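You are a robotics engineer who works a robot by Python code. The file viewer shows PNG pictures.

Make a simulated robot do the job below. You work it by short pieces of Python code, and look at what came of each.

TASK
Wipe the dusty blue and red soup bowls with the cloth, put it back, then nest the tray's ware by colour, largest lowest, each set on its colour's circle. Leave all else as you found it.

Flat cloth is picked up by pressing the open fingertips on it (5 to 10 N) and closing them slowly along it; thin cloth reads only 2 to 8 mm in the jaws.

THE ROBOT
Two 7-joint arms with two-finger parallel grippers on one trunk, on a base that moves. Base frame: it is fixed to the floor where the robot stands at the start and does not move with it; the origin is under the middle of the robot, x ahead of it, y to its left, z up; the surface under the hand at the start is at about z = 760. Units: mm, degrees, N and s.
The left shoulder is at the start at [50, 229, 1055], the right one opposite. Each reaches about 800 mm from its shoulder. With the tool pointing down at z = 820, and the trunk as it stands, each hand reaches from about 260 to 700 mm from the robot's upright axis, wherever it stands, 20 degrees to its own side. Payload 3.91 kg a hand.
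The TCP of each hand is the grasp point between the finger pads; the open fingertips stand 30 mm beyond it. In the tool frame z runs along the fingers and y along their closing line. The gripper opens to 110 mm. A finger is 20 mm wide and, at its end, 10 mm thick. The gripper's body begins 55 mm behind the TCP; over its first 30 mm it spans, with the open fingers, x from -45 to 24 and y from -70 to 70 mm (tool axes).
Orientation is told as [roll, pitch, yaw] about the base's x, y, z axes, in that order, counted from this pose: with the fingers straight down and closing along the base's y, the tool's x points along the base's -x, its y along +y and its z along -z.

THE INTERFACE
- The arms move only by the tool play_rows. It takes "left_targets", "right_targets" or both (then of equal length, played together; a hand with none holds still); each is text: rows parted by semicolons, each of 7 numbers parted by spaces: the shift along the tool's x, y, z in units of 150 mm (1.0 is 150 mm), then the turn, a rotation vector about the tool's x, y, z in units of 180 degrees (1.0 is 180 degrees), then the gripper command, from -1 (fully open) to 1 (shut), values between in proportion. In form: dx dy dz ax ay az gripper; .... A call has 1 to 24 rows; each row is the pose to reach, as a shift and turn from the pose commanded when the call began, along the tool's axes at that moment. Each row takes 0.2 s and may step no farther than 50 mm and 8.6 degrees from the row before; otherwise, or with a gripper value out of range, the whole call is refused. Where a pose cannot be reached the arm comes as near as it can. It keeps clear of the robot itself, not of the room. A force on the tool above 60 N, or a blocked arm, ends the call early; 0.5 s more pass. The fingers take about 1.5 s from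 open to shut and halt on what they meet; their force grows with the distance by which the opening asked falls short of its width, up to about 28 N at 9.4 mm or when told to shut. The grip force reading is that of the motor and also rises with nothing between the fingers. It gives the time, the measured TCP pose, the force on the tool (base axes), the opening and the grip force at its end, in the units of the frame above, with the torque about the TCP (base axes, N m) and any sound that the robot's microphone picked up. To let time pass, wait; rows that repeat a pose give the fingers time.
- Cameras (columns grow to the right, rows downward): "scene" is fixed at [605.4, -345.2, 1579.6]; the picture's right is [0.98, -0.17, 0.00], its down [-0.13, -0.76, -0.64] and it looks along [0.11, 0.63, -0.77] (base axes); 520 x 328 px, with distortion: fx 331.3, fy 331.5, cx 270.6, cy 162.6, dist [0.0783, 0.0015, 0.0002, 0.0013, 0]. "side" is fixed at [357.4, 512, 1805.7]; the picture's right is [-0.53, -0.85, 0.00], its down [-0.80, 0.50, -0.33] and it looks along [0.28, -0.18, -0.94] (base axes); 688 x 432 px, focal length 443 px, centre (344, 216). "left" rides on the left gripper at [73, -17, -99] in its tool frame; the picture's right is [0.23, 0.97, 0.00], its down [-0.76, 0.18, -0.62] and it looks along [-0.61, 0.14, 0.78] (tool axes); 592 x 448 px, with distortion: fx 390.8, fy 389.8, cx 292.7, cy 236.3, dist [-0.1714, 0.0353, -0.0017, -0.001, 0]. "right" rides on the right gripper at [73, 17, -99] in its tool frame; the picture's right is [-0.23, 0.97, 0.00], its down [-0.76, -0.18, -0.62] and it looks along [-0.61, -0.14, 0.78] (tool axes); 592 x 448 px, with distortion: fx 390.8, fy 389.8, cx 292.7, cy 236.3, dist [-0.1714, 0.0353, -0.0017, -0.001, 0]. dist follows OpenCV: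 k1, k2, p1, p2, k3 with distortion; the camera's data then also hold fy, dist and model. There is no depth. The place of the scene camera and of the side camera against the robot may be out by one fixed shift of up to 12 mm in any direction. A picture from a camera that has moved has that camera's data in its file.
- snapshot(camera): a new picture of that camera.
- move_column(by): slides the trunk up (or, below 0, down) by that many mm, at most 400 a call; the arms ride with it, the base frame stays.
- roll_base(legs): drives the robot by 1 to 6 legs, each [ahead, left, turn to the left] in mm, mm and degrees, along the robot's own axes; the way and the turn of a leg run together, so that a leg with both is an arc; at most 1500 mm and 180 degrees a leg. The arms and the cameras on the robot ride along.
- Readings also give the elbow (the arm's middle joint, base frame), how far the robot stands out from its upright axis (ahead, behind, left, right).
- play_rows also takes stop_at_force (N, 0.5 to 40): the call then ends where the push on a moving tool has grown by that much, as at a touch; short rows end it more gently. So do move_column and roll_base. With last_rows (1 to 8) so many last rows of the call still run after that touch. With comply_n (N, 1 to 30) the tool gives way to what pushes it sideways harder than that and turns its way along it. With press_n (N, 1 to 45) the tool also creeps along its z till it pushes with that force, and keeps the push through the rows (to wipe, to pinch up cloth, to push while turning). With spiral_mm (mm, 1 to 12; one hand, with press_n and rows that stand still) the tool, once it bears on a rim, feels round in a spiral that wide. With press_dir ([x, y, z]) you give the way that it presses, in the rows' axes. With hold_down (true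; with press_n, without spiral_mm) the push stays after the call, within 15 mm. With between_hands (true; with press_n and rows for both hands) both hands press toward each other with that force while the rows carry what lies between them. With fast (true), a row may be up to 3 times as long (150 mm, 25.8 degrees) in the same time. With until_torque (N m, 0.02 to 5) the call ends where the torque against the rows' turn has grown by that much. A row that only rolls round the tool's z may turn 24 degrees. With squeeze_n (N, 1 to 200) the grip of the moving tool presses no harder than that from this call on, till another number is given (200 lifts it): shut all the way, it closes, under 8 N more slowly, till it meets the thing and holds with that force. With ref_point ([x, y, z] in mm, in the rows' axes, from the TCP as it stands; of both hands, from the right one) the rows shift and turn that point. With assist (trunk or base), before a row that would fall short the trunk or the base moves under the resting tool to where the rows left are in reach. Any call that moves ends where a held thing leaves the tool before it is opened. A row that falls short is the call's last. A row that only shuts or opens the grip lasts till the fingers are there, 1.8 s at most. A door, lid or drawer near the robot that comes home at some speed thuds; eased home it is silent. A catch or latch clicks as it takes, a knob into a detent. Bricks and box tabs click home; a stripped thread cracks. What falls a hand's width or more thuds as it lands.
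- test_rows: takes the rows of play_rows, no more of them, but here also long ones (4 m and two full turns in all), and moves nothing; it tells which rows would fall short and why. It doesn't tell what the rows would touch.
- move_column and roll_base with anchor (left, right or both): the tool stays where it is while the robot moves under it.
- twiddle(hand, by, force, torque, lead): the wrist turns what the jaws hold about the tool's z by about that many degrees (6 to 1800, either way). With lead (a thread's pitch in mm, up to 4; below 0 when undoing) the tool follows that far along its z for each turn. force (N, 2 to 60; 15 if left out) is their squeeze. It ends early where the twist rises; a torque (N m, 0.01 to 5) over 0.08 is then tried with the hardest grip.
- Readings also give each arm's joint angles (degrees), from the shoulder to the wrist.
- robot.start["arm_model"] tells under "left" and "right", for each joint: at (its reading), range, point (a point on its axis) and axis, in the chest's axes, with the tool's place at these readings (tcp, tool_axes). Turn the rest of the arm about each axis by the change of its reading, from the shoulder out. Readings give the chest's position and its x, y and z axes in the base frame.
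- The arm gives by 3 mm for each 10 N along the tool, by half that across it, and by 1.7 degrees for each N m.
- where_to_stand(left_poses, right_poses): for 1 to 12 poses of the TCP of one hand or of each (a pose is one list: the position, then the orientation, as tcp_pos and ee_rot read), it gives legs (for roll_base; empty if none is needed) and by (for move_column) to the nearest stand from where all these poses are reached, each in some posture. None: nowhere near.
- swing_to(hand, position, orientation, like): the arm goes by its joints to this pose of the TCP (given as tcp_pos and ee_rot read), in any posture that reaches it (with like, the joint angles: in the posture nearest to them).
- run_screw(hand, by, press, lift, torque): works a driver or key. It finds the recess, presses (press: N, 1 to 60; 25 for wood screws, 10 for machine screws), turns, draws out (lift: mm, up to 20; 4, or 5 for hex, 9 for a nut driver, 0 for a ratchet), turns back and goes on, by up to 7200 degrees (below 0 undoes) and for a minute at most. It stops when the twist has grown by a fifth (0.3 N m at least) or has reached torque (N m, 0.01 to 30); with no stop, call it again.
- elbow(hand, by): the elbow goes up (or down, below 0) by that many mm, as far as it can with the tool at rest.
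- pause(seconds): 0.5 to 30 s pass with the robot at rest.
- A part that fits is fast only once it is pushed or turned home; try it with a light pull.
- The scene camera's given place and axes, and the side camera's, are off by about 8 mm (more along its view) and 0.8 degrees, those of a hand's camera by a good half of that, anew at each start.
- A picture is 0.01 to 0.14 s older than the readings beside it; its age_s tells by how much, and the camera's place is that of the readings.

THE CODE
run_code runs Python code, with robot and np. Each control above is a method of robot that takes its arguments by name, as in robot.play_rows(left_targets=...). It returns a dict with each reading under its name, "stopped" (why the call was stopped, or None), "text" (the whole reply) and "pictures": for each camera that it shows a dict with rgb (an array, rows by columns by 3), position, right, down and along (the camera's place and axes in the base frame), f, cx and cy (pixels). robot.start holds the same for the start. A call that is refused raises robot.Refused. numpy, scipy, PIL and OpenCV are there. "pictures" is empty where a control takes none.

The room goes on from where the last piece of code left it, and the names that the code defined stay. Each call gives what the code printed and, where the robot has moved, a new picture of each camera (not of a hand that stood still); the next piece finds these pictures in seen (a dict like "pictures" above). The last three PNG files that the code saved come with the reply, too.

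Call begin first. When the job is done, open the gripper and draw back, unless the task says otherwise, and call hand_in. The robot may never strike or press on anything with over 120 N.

Request:
begin()

```text
The code runs in /workdir/runs/start0.
time_s: 0.0
left_tcp_pos: [449.7, 325.7, 987.3]
left_ee_rot: [0.0, 0.0, 0.0]
left_force: [0.2, 0.5, -0.3]
left_torque: [-0.03, 0.02, 0.0]
left_opening: 109.9
left_grasp_force: 0.1
left_joint angles: [84.9, 58.3, -60.6, 98.3, 90.9, -115.2, 39.5]
left_elbow: [226.5, 481.6, 1048.1]
right_tcp_pos: [489.6, -96.0, 960.9]
right_ee_rot: [0.1, 0.0, 0.0]
right_force: [-0.3, 0.9, 0.5]
right_torque: [-0.02, 0.03, 0.01]
right_opening: 109.8
right_grasp_force: 0.1
right_joint angles: [85.7, 22.8, -66.1, 87.2, -95.5, 111.9, -117.5]
right_elbow: [342.8, -331.4, 1042.4]
trunk travel left (down, up): [-275.0, 228.0]
robot x, y, heading: [2.3, 3.9, -0.1]
stands out: [535.0, 295.0, 554.0, 403.0]
chest position: [0.1, -0.3, 1054.9]
chest axes: [[1.0, 0.0, 0.0], [0.0, 1.0, 0.0], [0.0, 0.0, 1.0]]
at 0 s; pictures: scene, right, left, side
```

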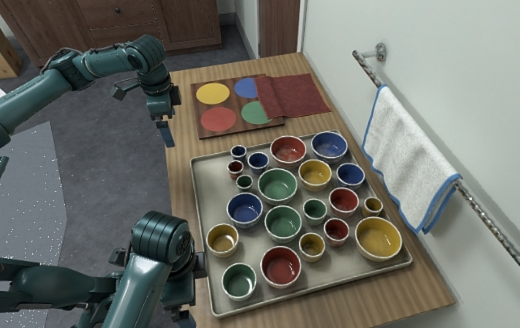

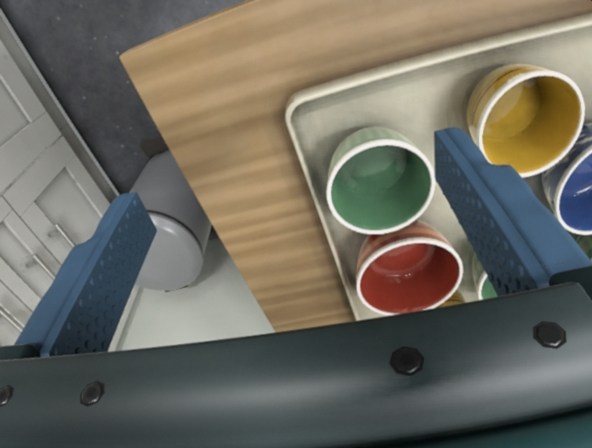

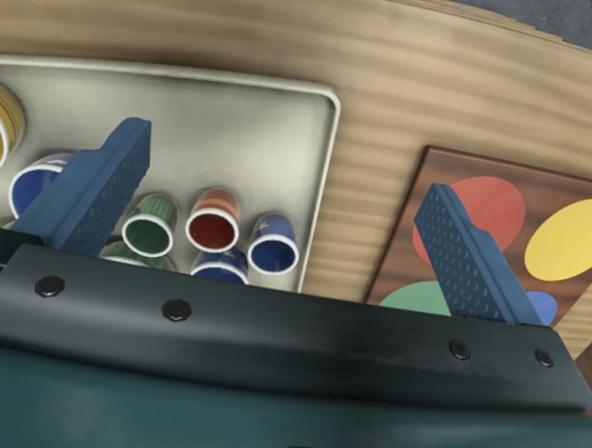

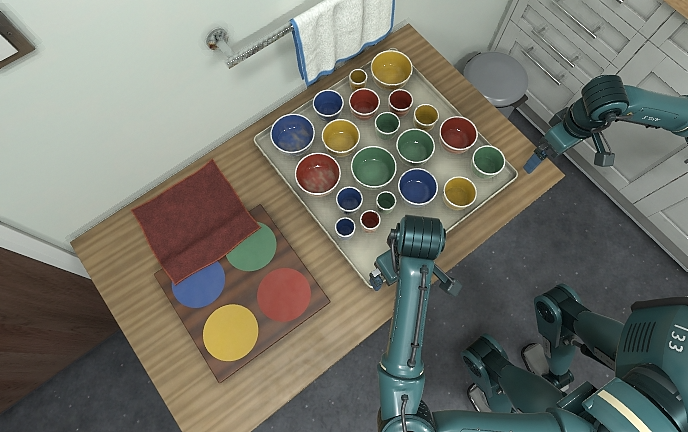

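```python
import cv2, numpy as np
from PIL import Image
print(robot.start.keys())
P=robot.start['pictures']
for k,v in P.items():
    print(k,{a:(b if a!='rgb' else b.shape) for a,b in v.items()})
print(robot.start['arm_model'])
def up(img,box,s,name):
    x0,y0,x1,y1=box
    im=Image.fromarray(img[y0:y1,x0:x1]).resize((int((x1-x0)*s),int((y1-y0)*s)),Image.LANCZOS); im.save(name)
up(P['side']['rgb'],(240,20,540,300),4,'a.png')
up(P['scene']['rgb'],(170,50,470,328),4,'b.png')
up(P['side']['rgb'],(60,130,360,400),4,'c.png')
```

```text
dict_keys(['stopped', 'text', 'time_s', 'left_tcp_pos', 'left_ee_rot', 'left_force', 'left_torque', 'left_opening', 'left_grasp_force', 'left_joint angles', 'left_elbow', 'right_tcp_pos', 'right_ee_rot', 'right_force', 'right_torque', 'right_opening', 'right_grasp_force', 'right_joint angles', 'right_elbow', 'trunk travel left (down, up)', 'robot x, y, heading', 'stands out', 'chest position', 'chest axes', 'pictures', 'arm_model'])
scene {'position': array([ 605.4, -345.2, 1579.6]), 'right': array([ 0.9849, -0.173 ,  0.    ]), 'down': array([-0.133 , -0.7573, -0.6393]), 'along': array([ 0.1106,  0.6297, -0.7689]), 'f': 331.3, 'cx': 270.6, 'cy': 162.6, 'fy': 331.5, 'dist': array([0.0783, 0.0015, 0.0002, 0.0013, 0.    ]), 'model': 'radial', 'age_s': 0.024, 'rgb': (328, 520, 3)}
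right {'position': array([ 414.7,  -76.3, 1059.6]), 'right': array([2.282e-01, 9.736e-01, 3.000e-04]), 'down': array([ 0.7611, -0.1787,  0.6235]), 'along': array([ 0.6071, -0.142 , -0.7819]), 'f': 390.8, 'cx': 292.7, 'cy': 236.3, 'fy': 389.8, 'dist': array([-0.1714,  0.0353, -0.0017, -0.001 ,  0.    ]), 'model': 'radial', 'age_s': 0.032, 'rgb': (448, 592, 3)}
left {'position': array([ 377.2,  308.8, 1086. ]), 'right': array([-2.282e-01,  9.736e-01,  1.000e-04]), 'down': array([0.7618, 0.1785, 0.6227]), 'along': array([ 0.6063,  0.1422, -0.7825]), 'f': 390.8, 'cx': 292.7, 'cy': 236.3, 'fy': 389.8, 'dist': array([-0.1714,  0.0353, -0.0017, -0.001 ,  0.    ]), 'model': 'radial', 'age_s': 0.03, 'rgb': (448, 592, 3)}
side {'position': array([ 357.4,  512. , 1805.7]), 'right': array([-0.5312, -0.8472,  0.    ]), 'down': array([-0.7991,  0.5011, -0.3323]), 'along': array([ 0.2815, -0.1765, -0.9432]), 'f': 443.0, 'cx': 344.0, 'cy': 216.0, 'age_s': 0.054, 'rgb': (432, 688, 3)}
{'left': {'at': [84.91, 58.26, -60.62, 98.29, 90.94, -115.17, 39.54], 'range': [[-66.0, 170.0], [-23.0, 147.0], [-147.0, 147.0], [2.0, 144.0], [-164.0, 164.0], [-115.0, 115.0], [-172.0, 172.0]], 'point': [[50.0, 164.6, 0.0], [50.0, 229.0, 0.0], [98.7, 308.1, -4.3], [228.1, 483.5, -6.0], [307.7, 443.7, 35.1], [450.1, 326.1, 121.8], [450.1, 326.1, 66.8]], 'axis': [[0.0, -1.0, 0.0], [0.0888, 0.0, 0.9961], [-0.524, -0.8505, 0.0467], [0.3383, -0.2581, -0.905], [-0.698, 0.5762, -0.4252], [-0.6366, -0.7712, 0.0], [0.0, 0.0, 1.0]], 'slides': [False, False, False, False, False, False, False], 'tcp': [450.1, 326.1, -68.2], 'tool_axes': [[-1.0, 0.0001, 0.0], [0.0001, 1.0, 0.0], [0.0, 0.0, -1.0]]}, 'right': {'at': [85.67, 22.8, -66.08, 87.17, -95.45, 111.94, -117.53], 'range': [[-66.0, 170.0], [-23.0, 147.0], [-147.0,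 147.0], [2.0, 144.0], [-164.0, 164.0], [-115.0, 115.0], [-172.0, 172.0]], 'point': [[50.0, -164.6, 0.0], [50.0, -229.0, 0.0], [135.5, -265.0, -6.5], [342.6, -332.3, -14.0], [401.8, -261.9, 20.1], [489.3, -94.1, 96.3], [489.2, -94.1, 41.3]], 'axis': [[0.0, -1.0, 0.0], [-0.0755, 0.0, -0.9971], [0.9192, -0.3875, -0.0696], [-0.0876, -0.3737, 0.9234], [0.4288, 0.8226, 0.3736], [-0.8868, 0.4622, 0.0], [-0.0001, 0.0, -1.0]], 'slides': [False, False, False, False, False, False, False], 'tcp': [489.2, -94.1, -93.7], 'tool_axes': [[-1.0, 0.0, 0.0001], [0.0, 1.0, 0.0], [-0.0001, 0.0, -1.0]]}}
at 0 s; pictures: a.png, b.png, c.png
```

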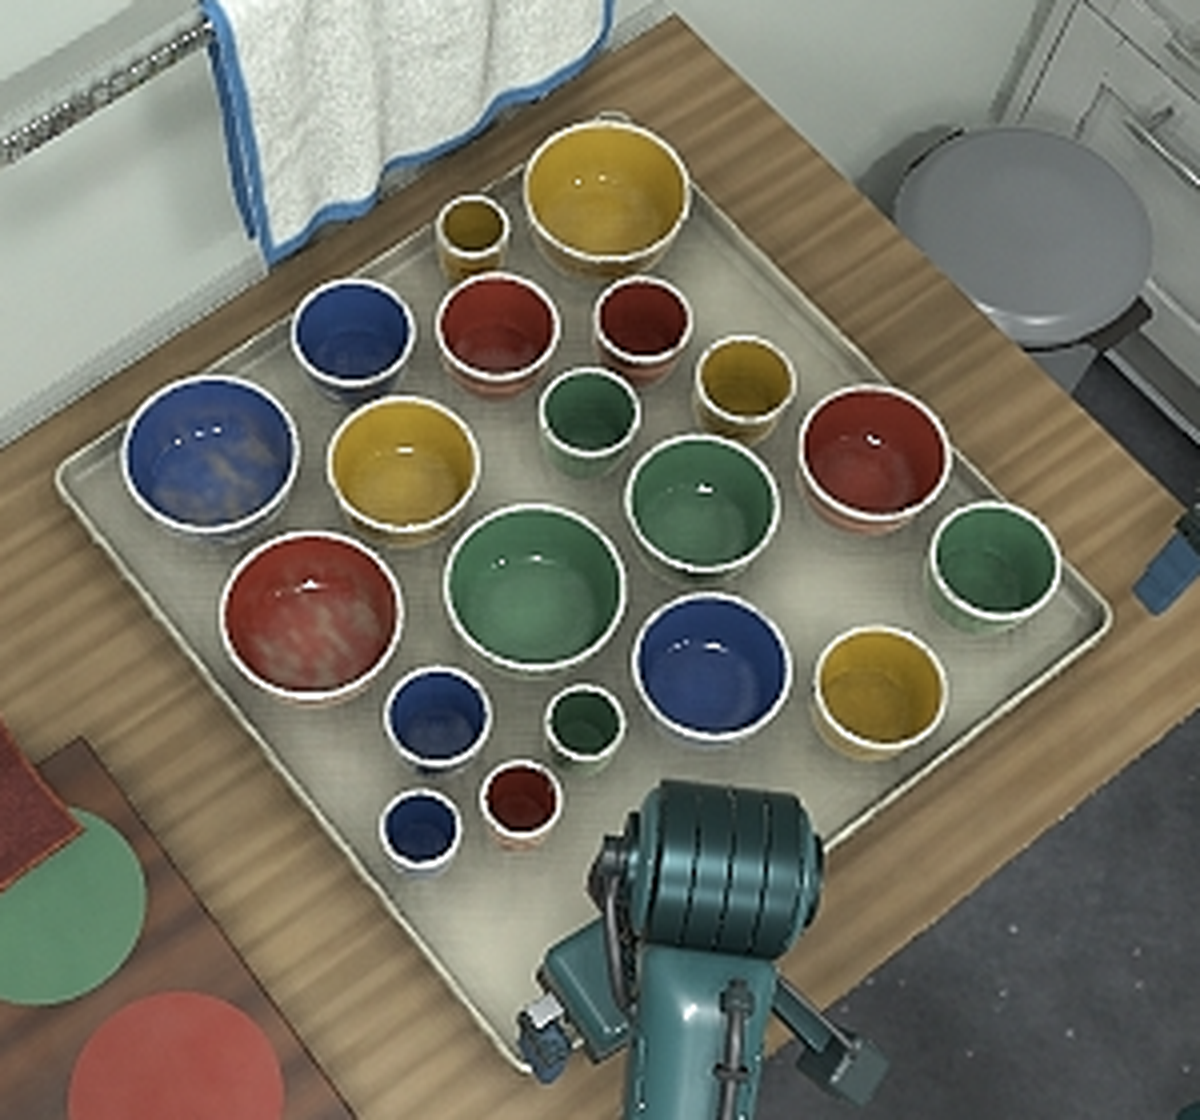

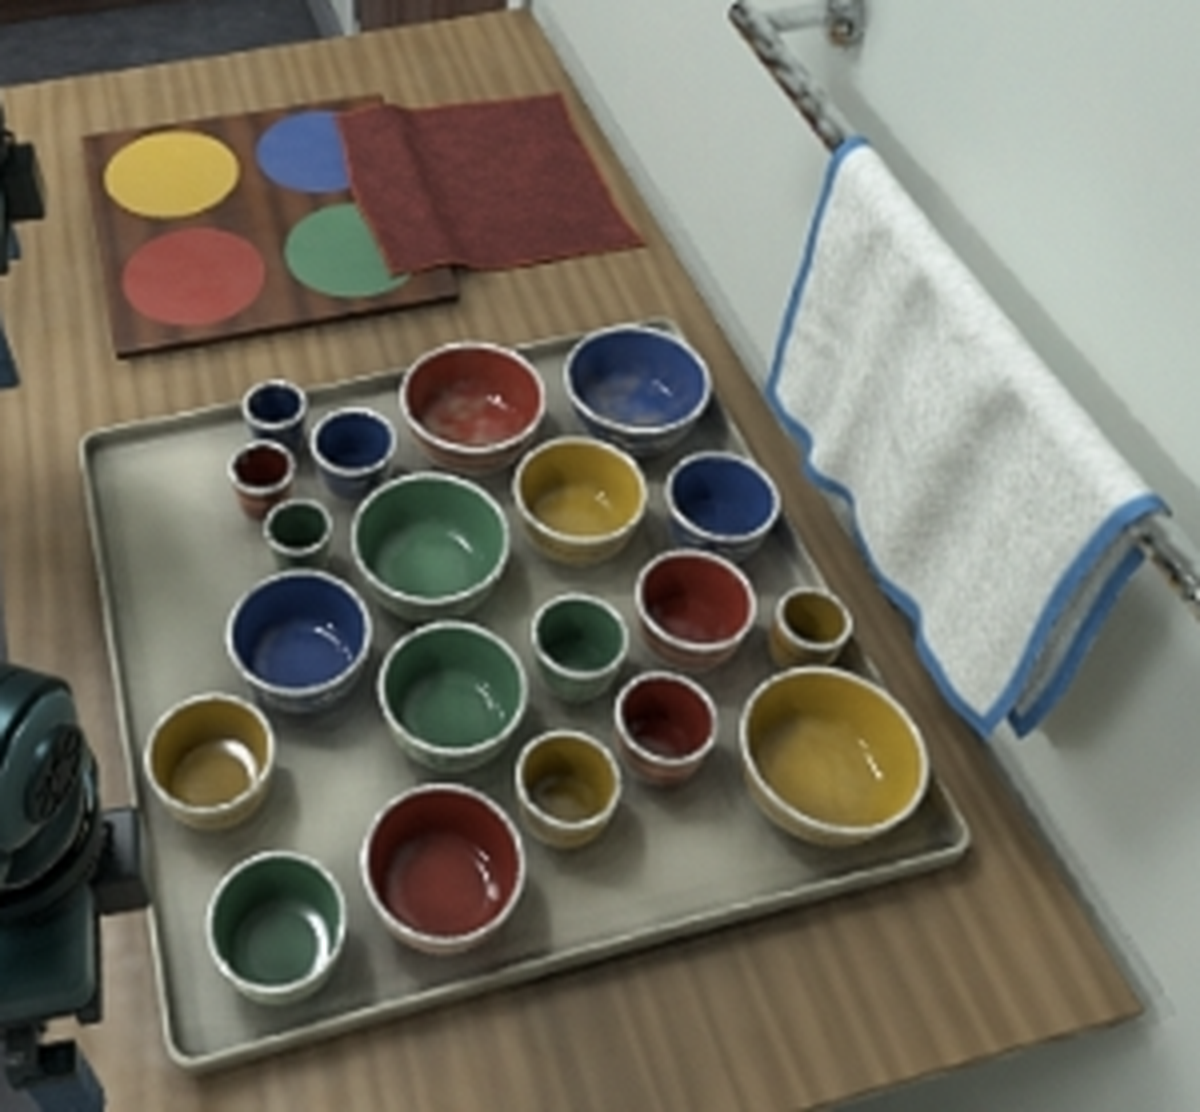

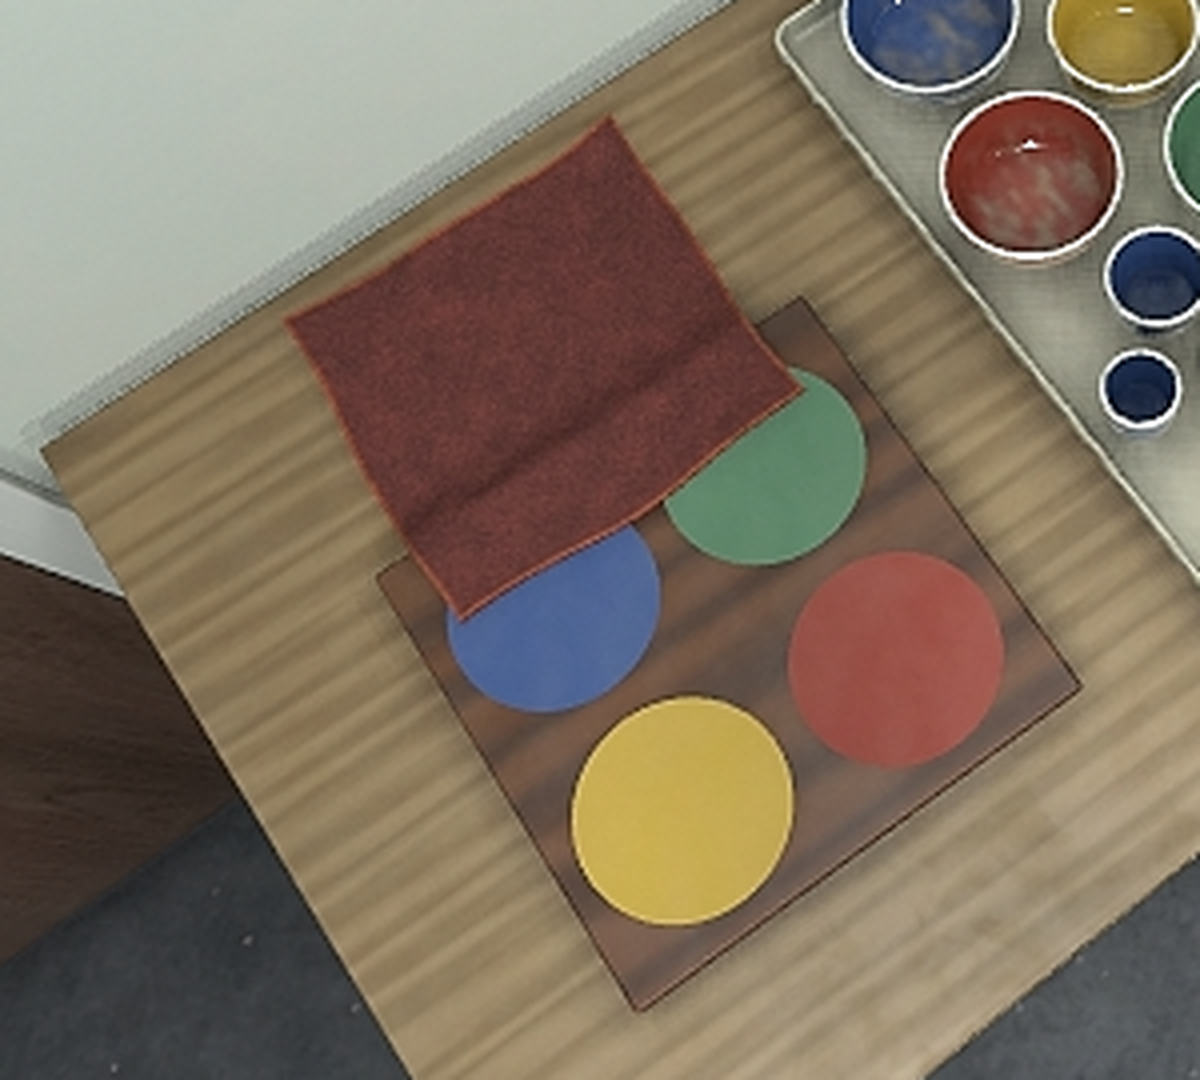

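```python
import time, pickle
from scipy.spatial.transform import Rotation as Rot
from scipy.optimize import least_squares
def camK(c):
    K=np.array([[c['f'],0,c['cx']],[0,c.get('fy',c['f']),c['cy']],[0,0,1.]])
    d=np.array(c.get('dist',np.zeros(5)),float)
    return K,d
def camR(c):
    R=np.array([c['right'],c['down'],c['along']],float)
    U,_,V=np.linalg.svd(R); return U@V
def proj(c,X):
    X=np.atleast_2d(X).astype(float); K,d=camK(c)
    Y=(X-c['position'])@camR(c).T
    x=Y[:,0]/Y[:,2]; y=Y[:,1]/Y[:,2]; r2=x*x+y*y
    f=1+d[0]*r2+d[1]*r2*r2+d[4]*r2**3
    xd=x*f+2*d[2]*x*y+d[3]*(r2+2*x*x); yd=y*f+d[2]*(r2+2*y*y)+2*d[3]*x*y
    return np.c_[K[0,0]*xd+K[0,2],K[1,1]*yd+K[1,2]]
def ray(c,uv):
    K,d=camK(c)
    uv=np.atleast_2d(uv).astype(float)
    n=cv2.undistortPointsIter(uv.reshape(-1,1,2),K,d,None,None,(cv2.TERM_CRITERIA_COUNT|cv2.TERM_CRITERIA_EPS,50,1e-9)).reshape(-1,2)
    v=np.c_[n,np.ones(len(n))]@camR(c)
    return v/np.linalg.norm(v,axis=1)[:,None]
def onz(c,uv,z):
    v=ray(c,uv); t=(z-c['position'][2])/v[:,2]
    return c['position']+v*t[:,None]
def tri(cs,uvs):
    A=np.zeros((3,3));b=np.zeros(3)
    for c,uv in zip(cs,uvs):
        v=ray(c,uv)[0]; M=np.eye(3)-np.outer(v,v); A+=M;b+=M@c['position']
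    X=np.linalg.solve(A,b)
    return X,[np.round(proj(c,X)[0]-uv,1) for c,uv in zip(cs,uvs)]
sa=lambda x,y:np.array([240+x/4-0.5,20+y/4-0.5])
sb=lambda x,y:np.array([170+x/4-0.5,50+y/4-0.5])
sc=lambda x,y:np.array([60+x/4-0.5,130+y/4-0.5])
L={'B5':((211,455),(637,380),88),'R5':((312,615),(473,398),90),'G5':((535,587),(430,537),90),'Y5':((607,192),(833,750),82),
'B4':((712,666),(299,635),78),'R4':((875,453),(443,862),75),'G4':((702,504),(453,688),77),'Y4':((404,464),(580,490),76),
'B3':((353,333),(722,497),61),'R3':((497,327),(695,601),61),'G3':((995,561),(277,920),65),'Y3':((880,689),(210,754),65),
'B2':((438,715),(353,442),53),'R2':((643,318),(666,716),49),'G2':((590,413),(580,635),50),'Y2':((745,381),(568,778),50),
'B1':((421,828),(275,404),40),'R1':((521,797),(262,464),40),'G1':((585,721),(298,526),39),'Y1':((473,229),(813,621),36)}
S,C=P['side'],P['scene']
B0={}
for k,(a,b,r) in L.items():
    X,e=tri([S,C],[sa(*a),sb(*b)])
    dist=(X-S['position'])@S['along']
    B0[k]=np.r_[X,r/4*dist/443]
    print(k,B0[k].round(1),e)
for n,a,b in [('board near right',sc(1081,686),sb(118,355)),('board near left',sc(640,1011),sb(83,136)),('board far right',sc(802,297),sb(458,297)),('board far left',sc(377,575),sb(381,97)),
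 ('cloth far right',sc(611,117),sb(644,245)),('cloth far left',sc(286,321),sb(562,94)),('cloth near left',sc(463,620),sb(338,113)),('cloth near right',sc(804,390),sb(392,276)),
 ('yellow',sc(683,810),sb(172,173)),('red',sc(896,659),sb(194,275)),('table far left',sc(41,450),sb(526,10)),('table far right',sa(672,15),sb(1143,1012)),
 ('tray far left',sa(55,475),sb(672,320)),('tray near right',sa(1112,620),sb(183,1066)),('tray near left',sa(525,1073),sb(82,437)),
 ('rail end',np.array([229,64.]),sb(738,10)),('towel corner',sa(272,258),sb(772,390)),('towel top',sa(208,0),sb(850,140))]:
    X,e=tri([S,C],[a,b]); print(n,X.round(0),e)
```

```text
B5 [908.  320.1 818.2  55.6] [array([0.4, 0.5]), array([ 0.4, -0.3])]
R5 [778.2 323.2 819.   55. ] [array([0.5, 0.6]), array([ 0.5, -0.3])]
G5 [721.  197.7 820.3  55.2] [array([0.5, 0.6]), array([ 0.6, -0.3])]
Y5 [939.2  -4.1 818.   54.9] [array([0.6, 0.9]), array([ 1. , -0.5])]
B4 [620.3 135.  818.1  47.2] [array([0.8, 0.7]), array([ 0.9, -0.4])]
R4 [684.8 -35.6 820.3  47.3] [array([0.6, 0.6]), array([ 0.8, -0.4])]
G4 [713.6  77.3 819.1  48.1] [array([0.6, 0.7]), array([ 0.8, -0.4])]
Y4 [836.3 220.7 820.1  47.9] [array([0.5, 0.6]), array([ 0.6, -0.3])]
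B3 [935.7 197.6 819.2  39.5] [array([0.5, 0.7]), array([ 0.7, -0.4])]
R3 [889.6 115.7 818.5  39.6] [array([0.6, 0.9]), array([ 0.9, -0.5])]
G3 [584.8 -52.5 820.8  40.1] [array([0.7, 0.6]), array([ 0.9, -0.4])]
Y3 [554.7  58.2 818.7  39.1] [array([0.7, 0.6]), array([ 0.8, -0.4])]
B2 [680.6 293.4 821.3  31.6] [array([0.7, 0.7]), array([ 0.7, -0.4])]
R2 [843.   33.3 822.3  31.8] [array([0.7, 0.9]), array([ 1. , -0.5])]
G2 [804.4 101.1 820.7  31.8] [array([0.5, 0.6]), array([ 0.7, -0.3])]
Y2 [771.    3.5 820.1  32. ] [array([0.6, 0.7]), array([ 0.8, -0.4])]
B1 [626.4 340.1 822.5  23.3] [array([0.4, 0.5]), array([ 0.4, -0.2])]
R1 [610.6 280.7 824.9  23.4] [array([0.5, 0.5]), array([ 0.5, -0.2])]
G1 [630.3 221.6 822.9  23.2] [array([0.7, 0.7]), array([ 0.7, -0.4])]
Y1 [962.3  87.8 817.7  23.9] [array([0.6, 0.9]), array([ 0.9, -0.5])]
board near right [505. 457. 778.] [array([0.4, 0.4]), array([ 0.3, -0.1])]
board near left [483. 751. 784.] [array([-0., -0.]), array([-0.,  0.])]
board far right [800. 479. 777.] [array([0.7, 0.8]), array([ 0.7, -0.4])]
board far left [779. 774. 778.] [array([0.5, 0.5]), array([ 0.3, -0.2])]
cloth far right [981. 524. 768.] [array([0.4, 0.5]), array([ 0.4, -0.3])]
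cloth far left [963. 759. 768.] [array([0.2, 0.2]), array([ 0.1, -0.1])]
cloth near left [728. 742. 786.] [array([-0.5, -0.5]), array([-0.4,  0.2])]
cloth near right [745. 507. 784.] [array([0.3, 0.3]), array([ 0.3, -0.1])]
yellow [564. 683. 782.] [array([0.2, 0.2]), array([ 0.2, -0.1])]
red [574. 540. 782.] [array([0.3, 0.3]), array([ 0.2, -0.1])]
table far left [964. 919. 765.] [array([0.6, 0.7]), array([ 0.4, -0.3])]
table far right [1076. -162.  761.] [array([0.7, 1.3]), array([ 1.8, -0.8])]
tray far left [967. 407. 788.] [array([0.1, 0.2]), array([ 0.1, -0.1])]
tray near right [ 522. -110.  785.] [array([0.3, 0.2]), array([ 0.4, -0.2])]
tray near left [477. 362. 789.] [array([1. , 0.9]), array([ 0.9, -0.4])]
rail end [ 961.  400. 1082.] [array([0.2, 0.4]), array([ 0.3, -0.2])]
towel corner [970. 234. 887.] [array([0.1, 0.2]), array([ 0.2, -0.1])]
towel top [ 978.  246. 1093.] [array([1., 2.]), array([ 1.6, -1.2])]
at 0 s; pictures: none, as the robot has not moved
```

```python
R0=np.diag([-1.,1,-1])
def RM(rpy): return Rot.from_euler('xyz',rpy,degrees=True).as_matrix()@R0
def RPY(R): return Rot.from_matrix(R@R0.T).as_euler('xyz',degrees=True)
ST=dict(robot.start); GR={'left':-1.,'right':-1.}
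PICS=[]
def upd(r):
    for k,v in r.items():
        if k!='pictures': ST[k]=v
    return r
def pose(h): return np.array(ST[h+'_tcp_pos'],float),RM(ST[h+'_ee_rot'])
def g_of(w): return float(np.clip(1-2*w/110.,-1,1))
def rows_txt(p0,Rc,poses,gs):
    out=[]
    for (p,R),g in zip(poses,gs):
        d=Rc.T@(np.asarray(p)-p0)/150; a=Rot.from_matrix(Rc.T@R).as_rotvec()/np.pi
        out.append(' '.join('%.5f'%x for x in [*d,*a,g]))
    return '; '.join(out)
def interp(p0,Ra,p1,Rb,step=40,astep=7.5,nmin=1):
    rv=Rot.from_matrix(Ra.T@Rb).as_rotvec(); ang=np.degrees(np.linalg.norm(rv))
    n=int(max(nmin,np.ceil(np.linalg.norm(p1-p0)/step),np.ceil(ang/astep)))
    return [(p0+(p1-p0)*i/n,Ra@Rot.from_rotvec(rv*i/n).as_matrix()) for i in range(1,n+1)]
def brief(h):
    return '%s p=%s r=%s F=%s T=%s open=%s gf=%s'%(h,ST[h+'_tcp_pos'],ST[h+'_ee_rot'],ST[h+'_force'],ST[h+'_torque'],ST[h+'_opening'],ST[h+'_grasp_force'])
KNOWN=('time_s','left_','right_','trunk travel','robot x','stands out','chest ')
def extra(r):
    return [l for l in r['text'].split('\n') if l.strip() and not l.startswith(KNOWN)]
def play(h,poses,g=None,quiet=False,**kw):
    if g is not None: GR[h]=g
    r=None
    for i in range(0,len(poses),24):
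        ch=poses[i:i+24]; p0,Rc=pose(h)
        r=upd(robot.play_rows(**{h+'_targets':rows_txt(p0,Rc,ch,[GR[h]]*len(ch))},**kw))
        ex=extra(r)
        if r['stopped'] or (ex and not quiet): print('  !',r['stopped'],ex)
        if r['stopped']: break
    return r
def toR(h,rot):
    if rot is None: return pose(h)[1]
    rot=np.asarray(rot,float)
    return rot if rot.shape==(3,3) else RM(rot)
def go(h,p=None,rot=None,g=None,step=40,astep=7.5,nmin=1,quiet=False,**kw):
    p0,Ra=pose(h); p=p0 if p is None else np.asarray(p,float)
    r=play(h,interp(p0,Ra,p,toR(h,rot),step,astep,nmin),g,quiet,**kw)
    if not quiet: print(brief(h))
    return r
def test(h,p,rot=None):
    p0,Ra=pose(h); ps=interp(p0,Ra,np.asarray(p,float),toR(h,rot),80,20)
    r=robot.test_rows(**{h+'_targets':rows_txt(p0,Ra,ps,[GR[h]]*len(ps))}); return r['text']
def snap(cam,name=None,keep=True):
    r=robot.snapshot(camera=cam); c=dict(r['pictures'][cam]); c['cam']=cam
    if cam in('left','right'): c['tcp']=pose(cam)
    if keep: PICS.append(c)
    if name: Image.fromarray(c['rgb']).save(name)
    return c
def ortho(c,z,box=(380,1100,-220,950),s=1.0,grid=50):
    x0,x1,y0,y1=box
    xs=np.arange(x1,x0,-1/s); ys=np.arange(y1,y0,-1/s)
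    YY,XX=np.meshgrid(ys,xs)
    X=np.c_[XX.ravel(),YY.ravel(),np.full(XX.size,z)]
    uv=proj(c,X).astype(np.float32)
    im=cv2.remap(c['rgb'],uv[:,0].reshape(XX.shape),uv[:,1].reshape(XX.shape),cv2.INTER_CUBIC)
    if grid:
        for x in range(int(np.ceil(x0/grid))*grid,int(x1),grid):
            cv2.line(im,(0,int((x1-x)*s)),(8,int((x1-x)*s)),(255,255,0),1); cv2.putText(im,str(x),(10,int((x1-x)*s)+4),0,0.4,(255,255,0),1)
        for y in range(int(np.ceil(y0/grid))*grid,int(y1),grid):
            cv2.line(im,(int((y1-y)*s),0),(int((y1-y)*s),8),(255,255,0),1); cv2.putText(im,str(y),(int((y1-y)*s)-12,20),0,0.4,(255,255,0),1)
    return im
Image.fromarray(ortho(S,765,(100,1100,-300,1000))).save('a.png')
r=robot.snapshot(camera='scene'); print(r['text'], r.keys())
print(test('left',[560,330,1000],[0,20,0]))
print(robot.where_to_stand(left_poses=[[908,320,840,0,0,0]])['text'])
```

```text
taken dict_keys(['stopped', 'text', 'taken', 'pictures'])
every row is in reach
legs: None
by: None
at 0 s; pictures: scene, side, a.png
```

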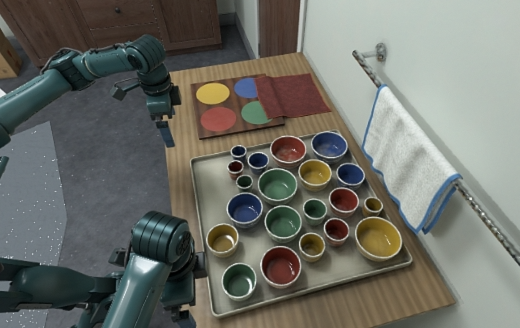

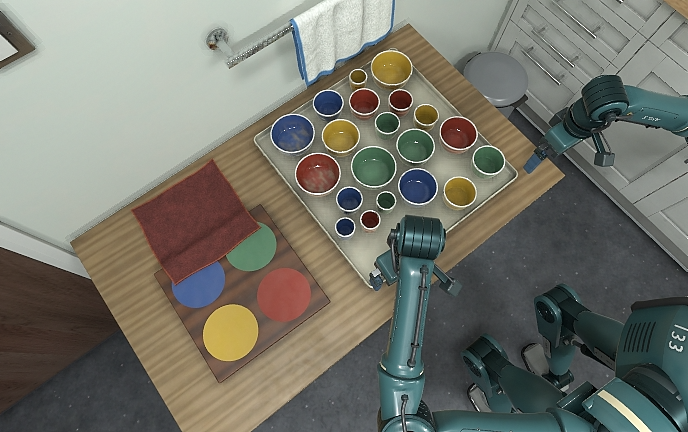

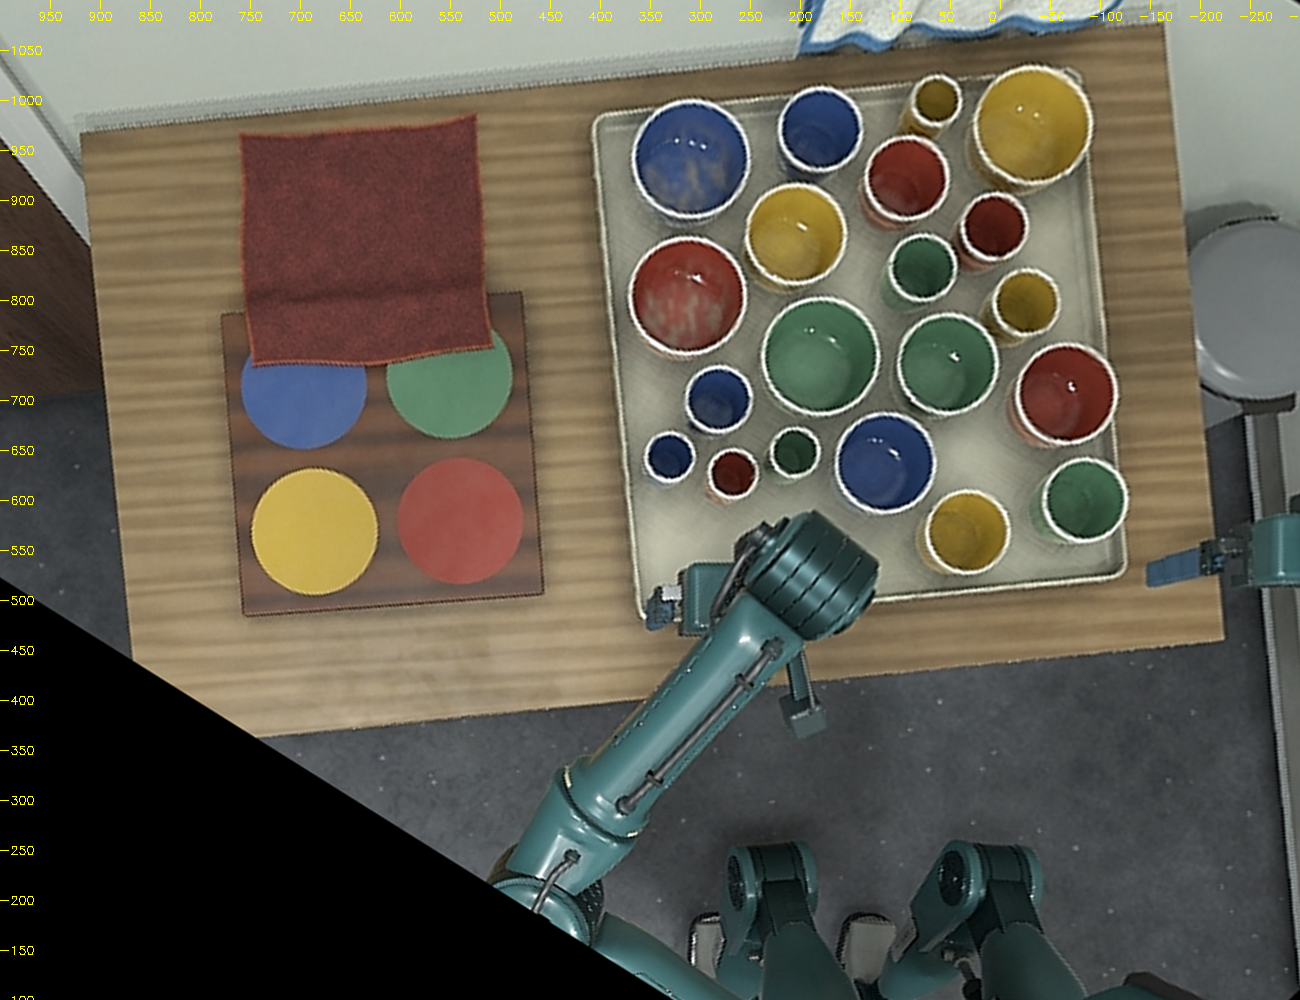

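```python
for ps in [[908,320,840,0,-20,0],[908,320,840,0,-40,0],[850,320,840,0,0,0],[800,320,840,0,0,0],[778,320,840,0,0,0],[850,630,790,0,0,0],[850,630,790,0,-20,0],[939,-4,840,0,-30,0],[962,88,810,0,-50,0],[700,700,830,0,0,0]]:
    print(ps, robot.where_to_stand(left_poses=[ps])['text'].replace('\n',' '), '|', robot.where_to_stand(right_poses=[ps])['text'].replace('\n',' '))
print(test('left',[908,320,840],[0,0,0]))
print(test('left',[778,320,840],[0,0,0]))
print(test('left',[778,320,840],[0,-20,0]))
print(RM([0,-20,0]))
```

```text
[908, 320, 840, 0, -20, 0] legs: [[75.0, 225.0, 0.0], [0.0, 0.0, -60.0]] by: 0.0 | legs: [[75.0, 300.0, 0.0], [0.0, 0.0, 60.0]] by: 0.0
[908, 320, 840, 0, -40, 0] legs: [[75.0, 225.0, 0.0], [0.0, 0.0, -60.0]] by: 0.0 | legs: [[75.0, 375.0, 0.0], [0.0, 0.0, 60.0]] by: 0.0
[850, 320, 840, 0, 0, 0] legs: [[75.0, 225.0, 0.0], [0.0, 0.0, -60.0]] by: 0.0 | legs: [[75.0, 300.0, 0.0], [0.0, 0.0, 60.0]] by: 0.0
[800, 320, 840, 0, 0, 0] legs: [[75.0, 225.0, 0.0], [0.0, 0.0, -60.0]] by: 0.0 | legs: [[75.0, 375.0, 0.0], [0.0, 0.0, 60.0]] by: 0.0
[778, 320, 840, 0, 0, 0] legs: [[75.0, 150.0, 0.0], [0.0, 0.0, -60.0]] by: 0.0 | legs: [[75.0, 300.0, 0.0], [0.0, 0.0, 60.0]] by: 0.0
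[850, 630, 790, 0, 0, 0] legs: [[75.0, 525.0, 0.0], [0.0, 0.0, -60.0]] by: 0.0 | legs: [[450.0, 1200.0, 0.0]] by: 0.0
[850, 630, 790, 0, -20, 0] legs: [[75.0, 525.0, 0.0], [0.0, 0.0, -60.0]] by: -100.0 | legs: [[75.0, 525.0, 0.0], [0.0, 0.0, 90.0]] by: 0.0
[939, -4, 840, 0, -30, 0] legs: [[225.0, -225.0, 0.0], [0.0, 0.0, -30.0]] by: 0.0 | legs: [[225.0, -225.0, 0.0], [0.0, 0.0, 60.0]] by: 0.0
[962, 88, 810, 0, -50, 0] legs: [[300.0, -300.0, 0.0]] by: -100.0 | legs: [[150.0, -150.0, 0.0], [0.0, 0.0, 90.0]] by: 0.0
[700, 700, 830, 0, 0, 0] legs: [[75.0, 375.0, 0.0], [0.0, 0.0, -30.0]] by: 0.0 | legs: [[75.0, 525.0, 0.0], [0.0, 0.0, 60.0]] by: 0.0
left hand would fall short: row 4, 5, 6, 7 (row 4: the arm is stretched; short by 64.0 mm and 0.0 degrees; no clear posture reaches the last pose from here; it does with the base 300.0 mm ahead and 0.0 to the left; with assist the robot looks for a place from which the rows are in reach)
left hand would fall short: row 4, 5 (row 4: the arm is stretched; short by 64.0 mm and 0.0 degrees; no clear posture reaches the last pose from here; it does with the base 200.0 mm ahead and 0.0 to the left; with assist the robot looks for a place from which the rows are in reach)
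left hand would fall short: row 4, 5 (row 4: the arm is stretched; short by 8.0 mm and 0.0 degrees; no clear posture reaches the last pose from here; it does with the base 200.0 mm ahead and 0.0 to the left; with assist the robot looks for a place from which the rows are in reach)
[[-0.93969262  0.          0.34202014]
 [ 0.          1.          0.        ]
 [-0.34202014  0.         -0.93969262]]
at 0 s; pictures: scene, side
```

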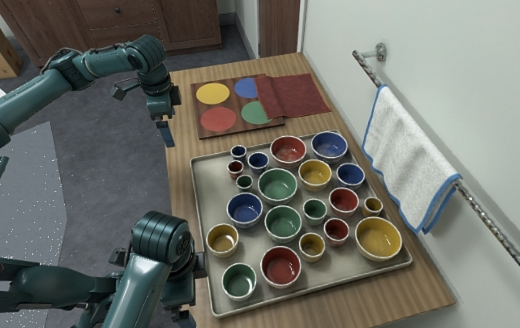

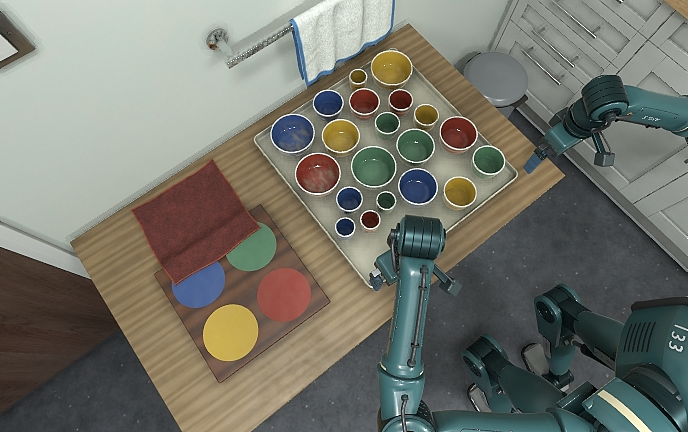

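```python
for cam in ('left','right','scene','side'): snap(cam)
r=upd(robot.move_column(by=150)); print(r['text'])
```

```text
time_s: 2.4
left_tcp_pos: [449.9, 325.3, 1134.8]
left_ee_rot: [0.0, 0.0, 0.0]
left_force: [-0.5, 0.0, 0.5]
left_torque: [0.04, 0.01, 0.0]
left_opening: 109.9
left_grasp_force: 0.0
left_joint angles: [84.7, 58.3, -60.5, 98.3, 90.8, -115.1, 39.5]
left_elbow: [228.9, 484.2, 1200.7]
right_tcp_pos: [489.7, -94.8, 1111.2]
right_ee_rot: [0.1, 0.0, 0.0]
right_force: [-0.1, 1.1, -0.2]
right_torque: [-0.01, 0.06, -0.03]
right_opening: 109.8
right_grasp_force: 0.0
right_joint angles: [85.5, 22.8, -66.0, 87.2, -95.6, 112.0, -117.5]
right_elbow: [343.7, -332.7, 1187.9]
trunk travel left (down, up): [-425.0, 78.0]
robot x, y, heading: [2.3, 3.9, -0.1]
stands out: [536.0, 295.0, 554.0, 403.0]
chest position: [0.8, -0.1, 1205.7]
chest axes: [[1.0, 0.0, -0.0002], [0.0, 1.0, -0.0001], [0.0002, 0.0001, 1.0]]
at 2 s; pictures: scene, right, left, side
```

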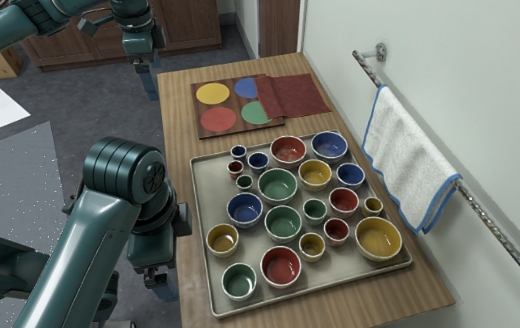

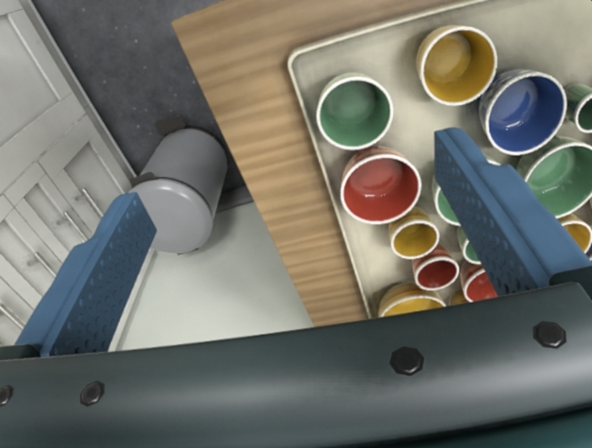

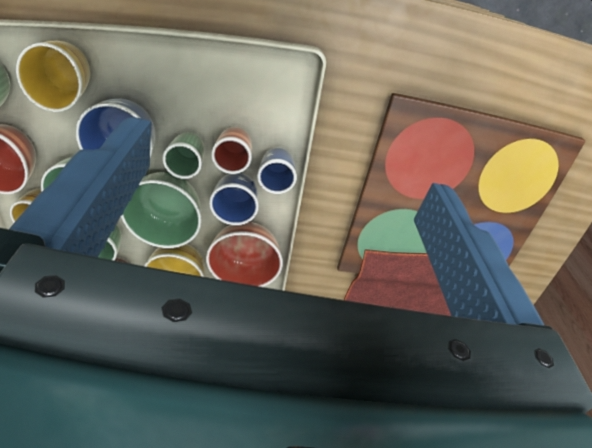

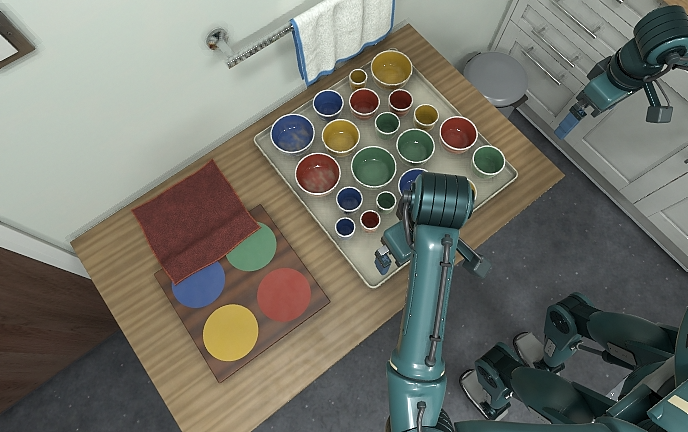

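```python
for cam in ('left','right','scene','side'): snap(cam)
print(test('left',[300,560,950],[-20,0,-90]))
print(test('left',[300,560,950],[0,-20,-90]))
print(test('left',[300,560,950],[0,-20,-110]))
```

```text
every row is in reach
every row is in reach
every row is in reach
at 2 s; pictures: scene, side
```

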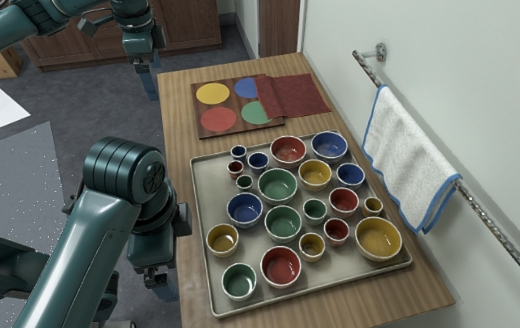

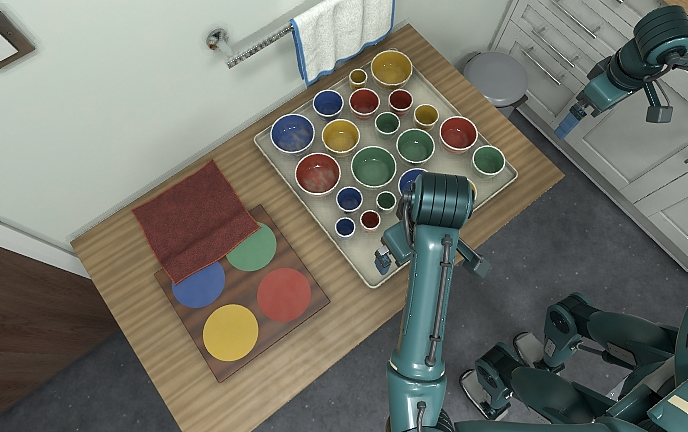

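```python
go('left',[270,520,930],[0,-20,-90]); c1=snap('left'); print(ST['left_joint angles'])
```

```text
! None ["left joints allow a turn about the tool's z of: [70.0, -280.0]"]
left p=[270.2, 521.9, 932.6] r=[-0.1, -20.2, -90.0] F=[-0.4, 0.5, -0.4] T=[-0.02, -0.01, -0.02] open=109.9 gf=0.1
[59.8, 104.3, -84.7, 97.9, 115.8, -69.2, -105.3]
at 5 s; pictures: scene, left, side
```

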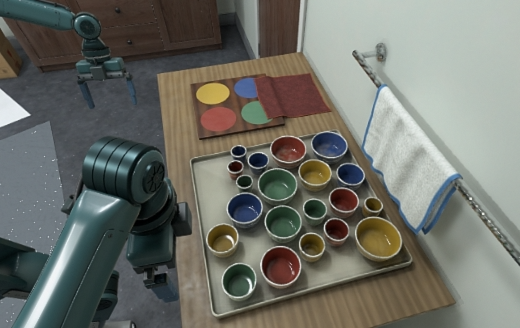

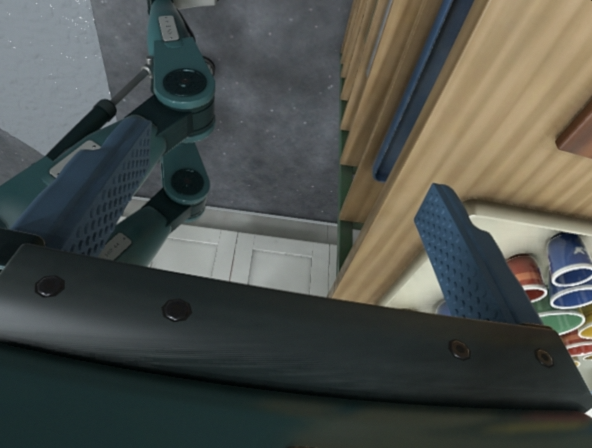

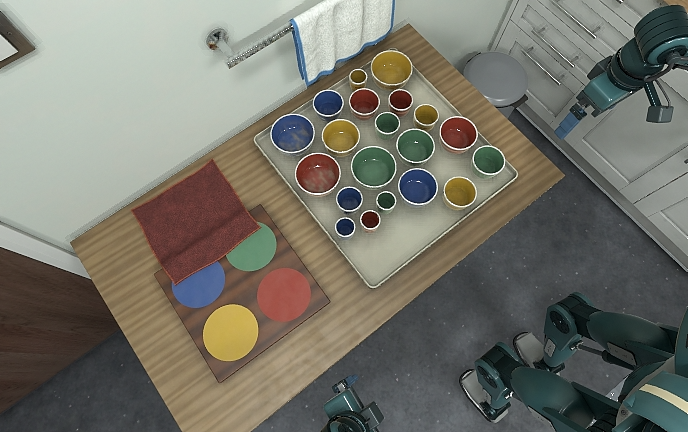

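```python
s1=snap('side')
up(s1['rgb'],(440,270,688,432),4,'a.png')
print(test('left',[180,560,820],[0,-20,-70]))
go('left',[180,560,820],[0,-20,-70]); c2=snap('left'); print(ST['left_joint angles'])
```

```text
every row is in reach
  ! None ["left joints allow a turn about the tool's z of: [60.0, -300.0]"]
left p=[180.7, 559.1, 821.1] r=[0.1, -19.9, -69.8] F=[0.0, 0.4, 0.5] T=[0.01, 0.02, 0.0] open=109.9 gf=0.1
[59.4, 105.6, -112.5, 91.2, 131.2, -42.8, -114.5]
at 7 s; pictures: scene, left, side, a.png
```

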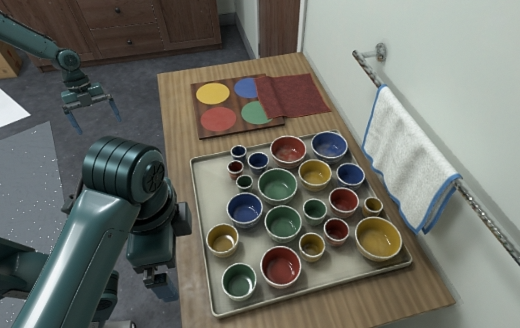

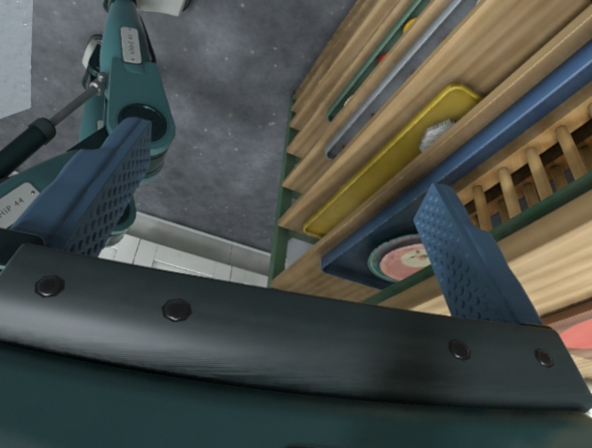

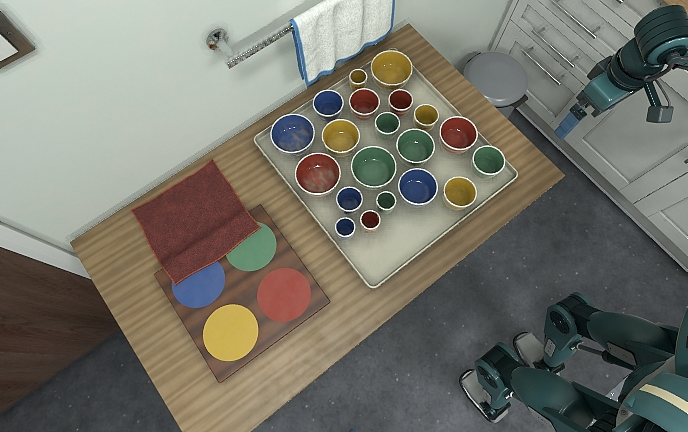

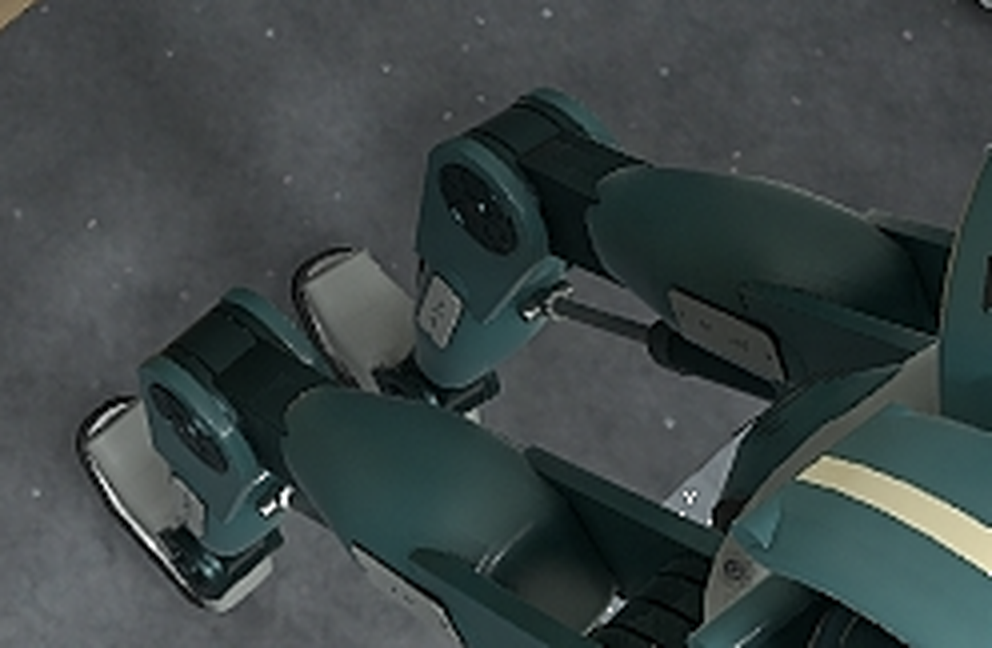

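```python
sd=lambda x,y:np.array([440+x/4-0.5,270+y/4-0.5])
print('left knee',tri([s1,c1,c2],[sd(190,428),np.array([185,81.]),np.array([142,126.])]))
print('right knee',tri([s1,c1],[sd(479,210),np.array([187,181.])]))
print('toes',onz(s1,sd(78,430),30),onz(s1,sd(295,275),30))
Xk=tri([s1,c1,c2],[sd(190,428),np.array([185,81.]),np.array([142,126.])])[0]
def ony(c,uv,y):
    v=ray(c,uv); t=(y-c['position'][1])/v[:,1]; return c['position']+v*t[:,None]
print('knee front',ony(c1,[[215,92],[213,80]],Xk[1]),ony(c2,[[175,130]],Xk[1]))
for n,a,b in [('blue tray corner',(376,176),(322,263)),('shelf a',(340,221),(279,222)),('shelf b',(340,164),(283,185)),('shelf c',(341,127),(286,152)),('shelf b2',(340,164),(279,222)),('shelf c2',(341,127),(283,185)),('shelf a2',(340,221),(272,284))]:
    print(n,tri([c1,c2],[np.array(a,float),np.array(b,float)]))
print('near edge',onz(s1,[[565,175],[400,305],[245,431]],762))
up(c1['rgb'],(100,0,500,320),3,'a.png');up(c2['rgb'],(100,0,500,320),3,'b.png')
```

```text
left knee (array([121.89380767, 171.93302352, 452.29508158]), [array([1.1, 2.5]), array([2.5, 3.6]), array([ 2.3, -2.1])])
right knee (array([ 126.44540537, -111.43290066,  443.65008623]), [array([1.6, 2.2]), array([3.2, 0.5])])
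toes [[112.37990726 154.27124351  30.        ]] [[ 113.80586216 -108.99970504   30.        ]]
knee front [[171.23102296 171.93302352 457.30671961]
 [161.32793973 171.93302352 426.32719395]] [[168.94337545 171.93302352 437.55874544]]
blue tray corner (array([454.11126391, 183.23904802, 582.40945494]), [array([ 0.5, -0.4]), array([-0.6,  0.3])])
shelf a (array([450.8210858 ,   6.81503474, 482.00589479]), [array([  0.7, -29.9]), array([-6.3, 29.2])])
shelf b (array([ 504.4529418 , -124.58835362,  228.05249979]), [array([  5.1, -12.6]), array([-7.6, 11.3])])
shelf c (array([ 509.837252  , -137.78462777,   75.51765067]), [array([ 4.4, -8.5]), array([-6.2,  7.3])])
shelf b2 (array([443.23732954,  30.1518202 , 424.84226746]), [array([ 1. , -0.9]), array([-1.1,  0.7])])
shelf c2 (array([434.68758143,  52.2197038 , 338.89559642]), [array([-0.3,  0.3]), array([ 0.4, -0.2])])
shelf a2 (array([447.54222204,  22.35843785, 566.70639774]), [array([ 1.1, -0.9]), array([-1.2,  0.7])])
near edge [[ 460.85695039 -226.40185945  762.        ]
 [ 413.01647481  322.94355107  762.        ]
 [ 369.13004784  753.92479574  762.        ]]
at 7 s; pictures: a.png, b.png
```

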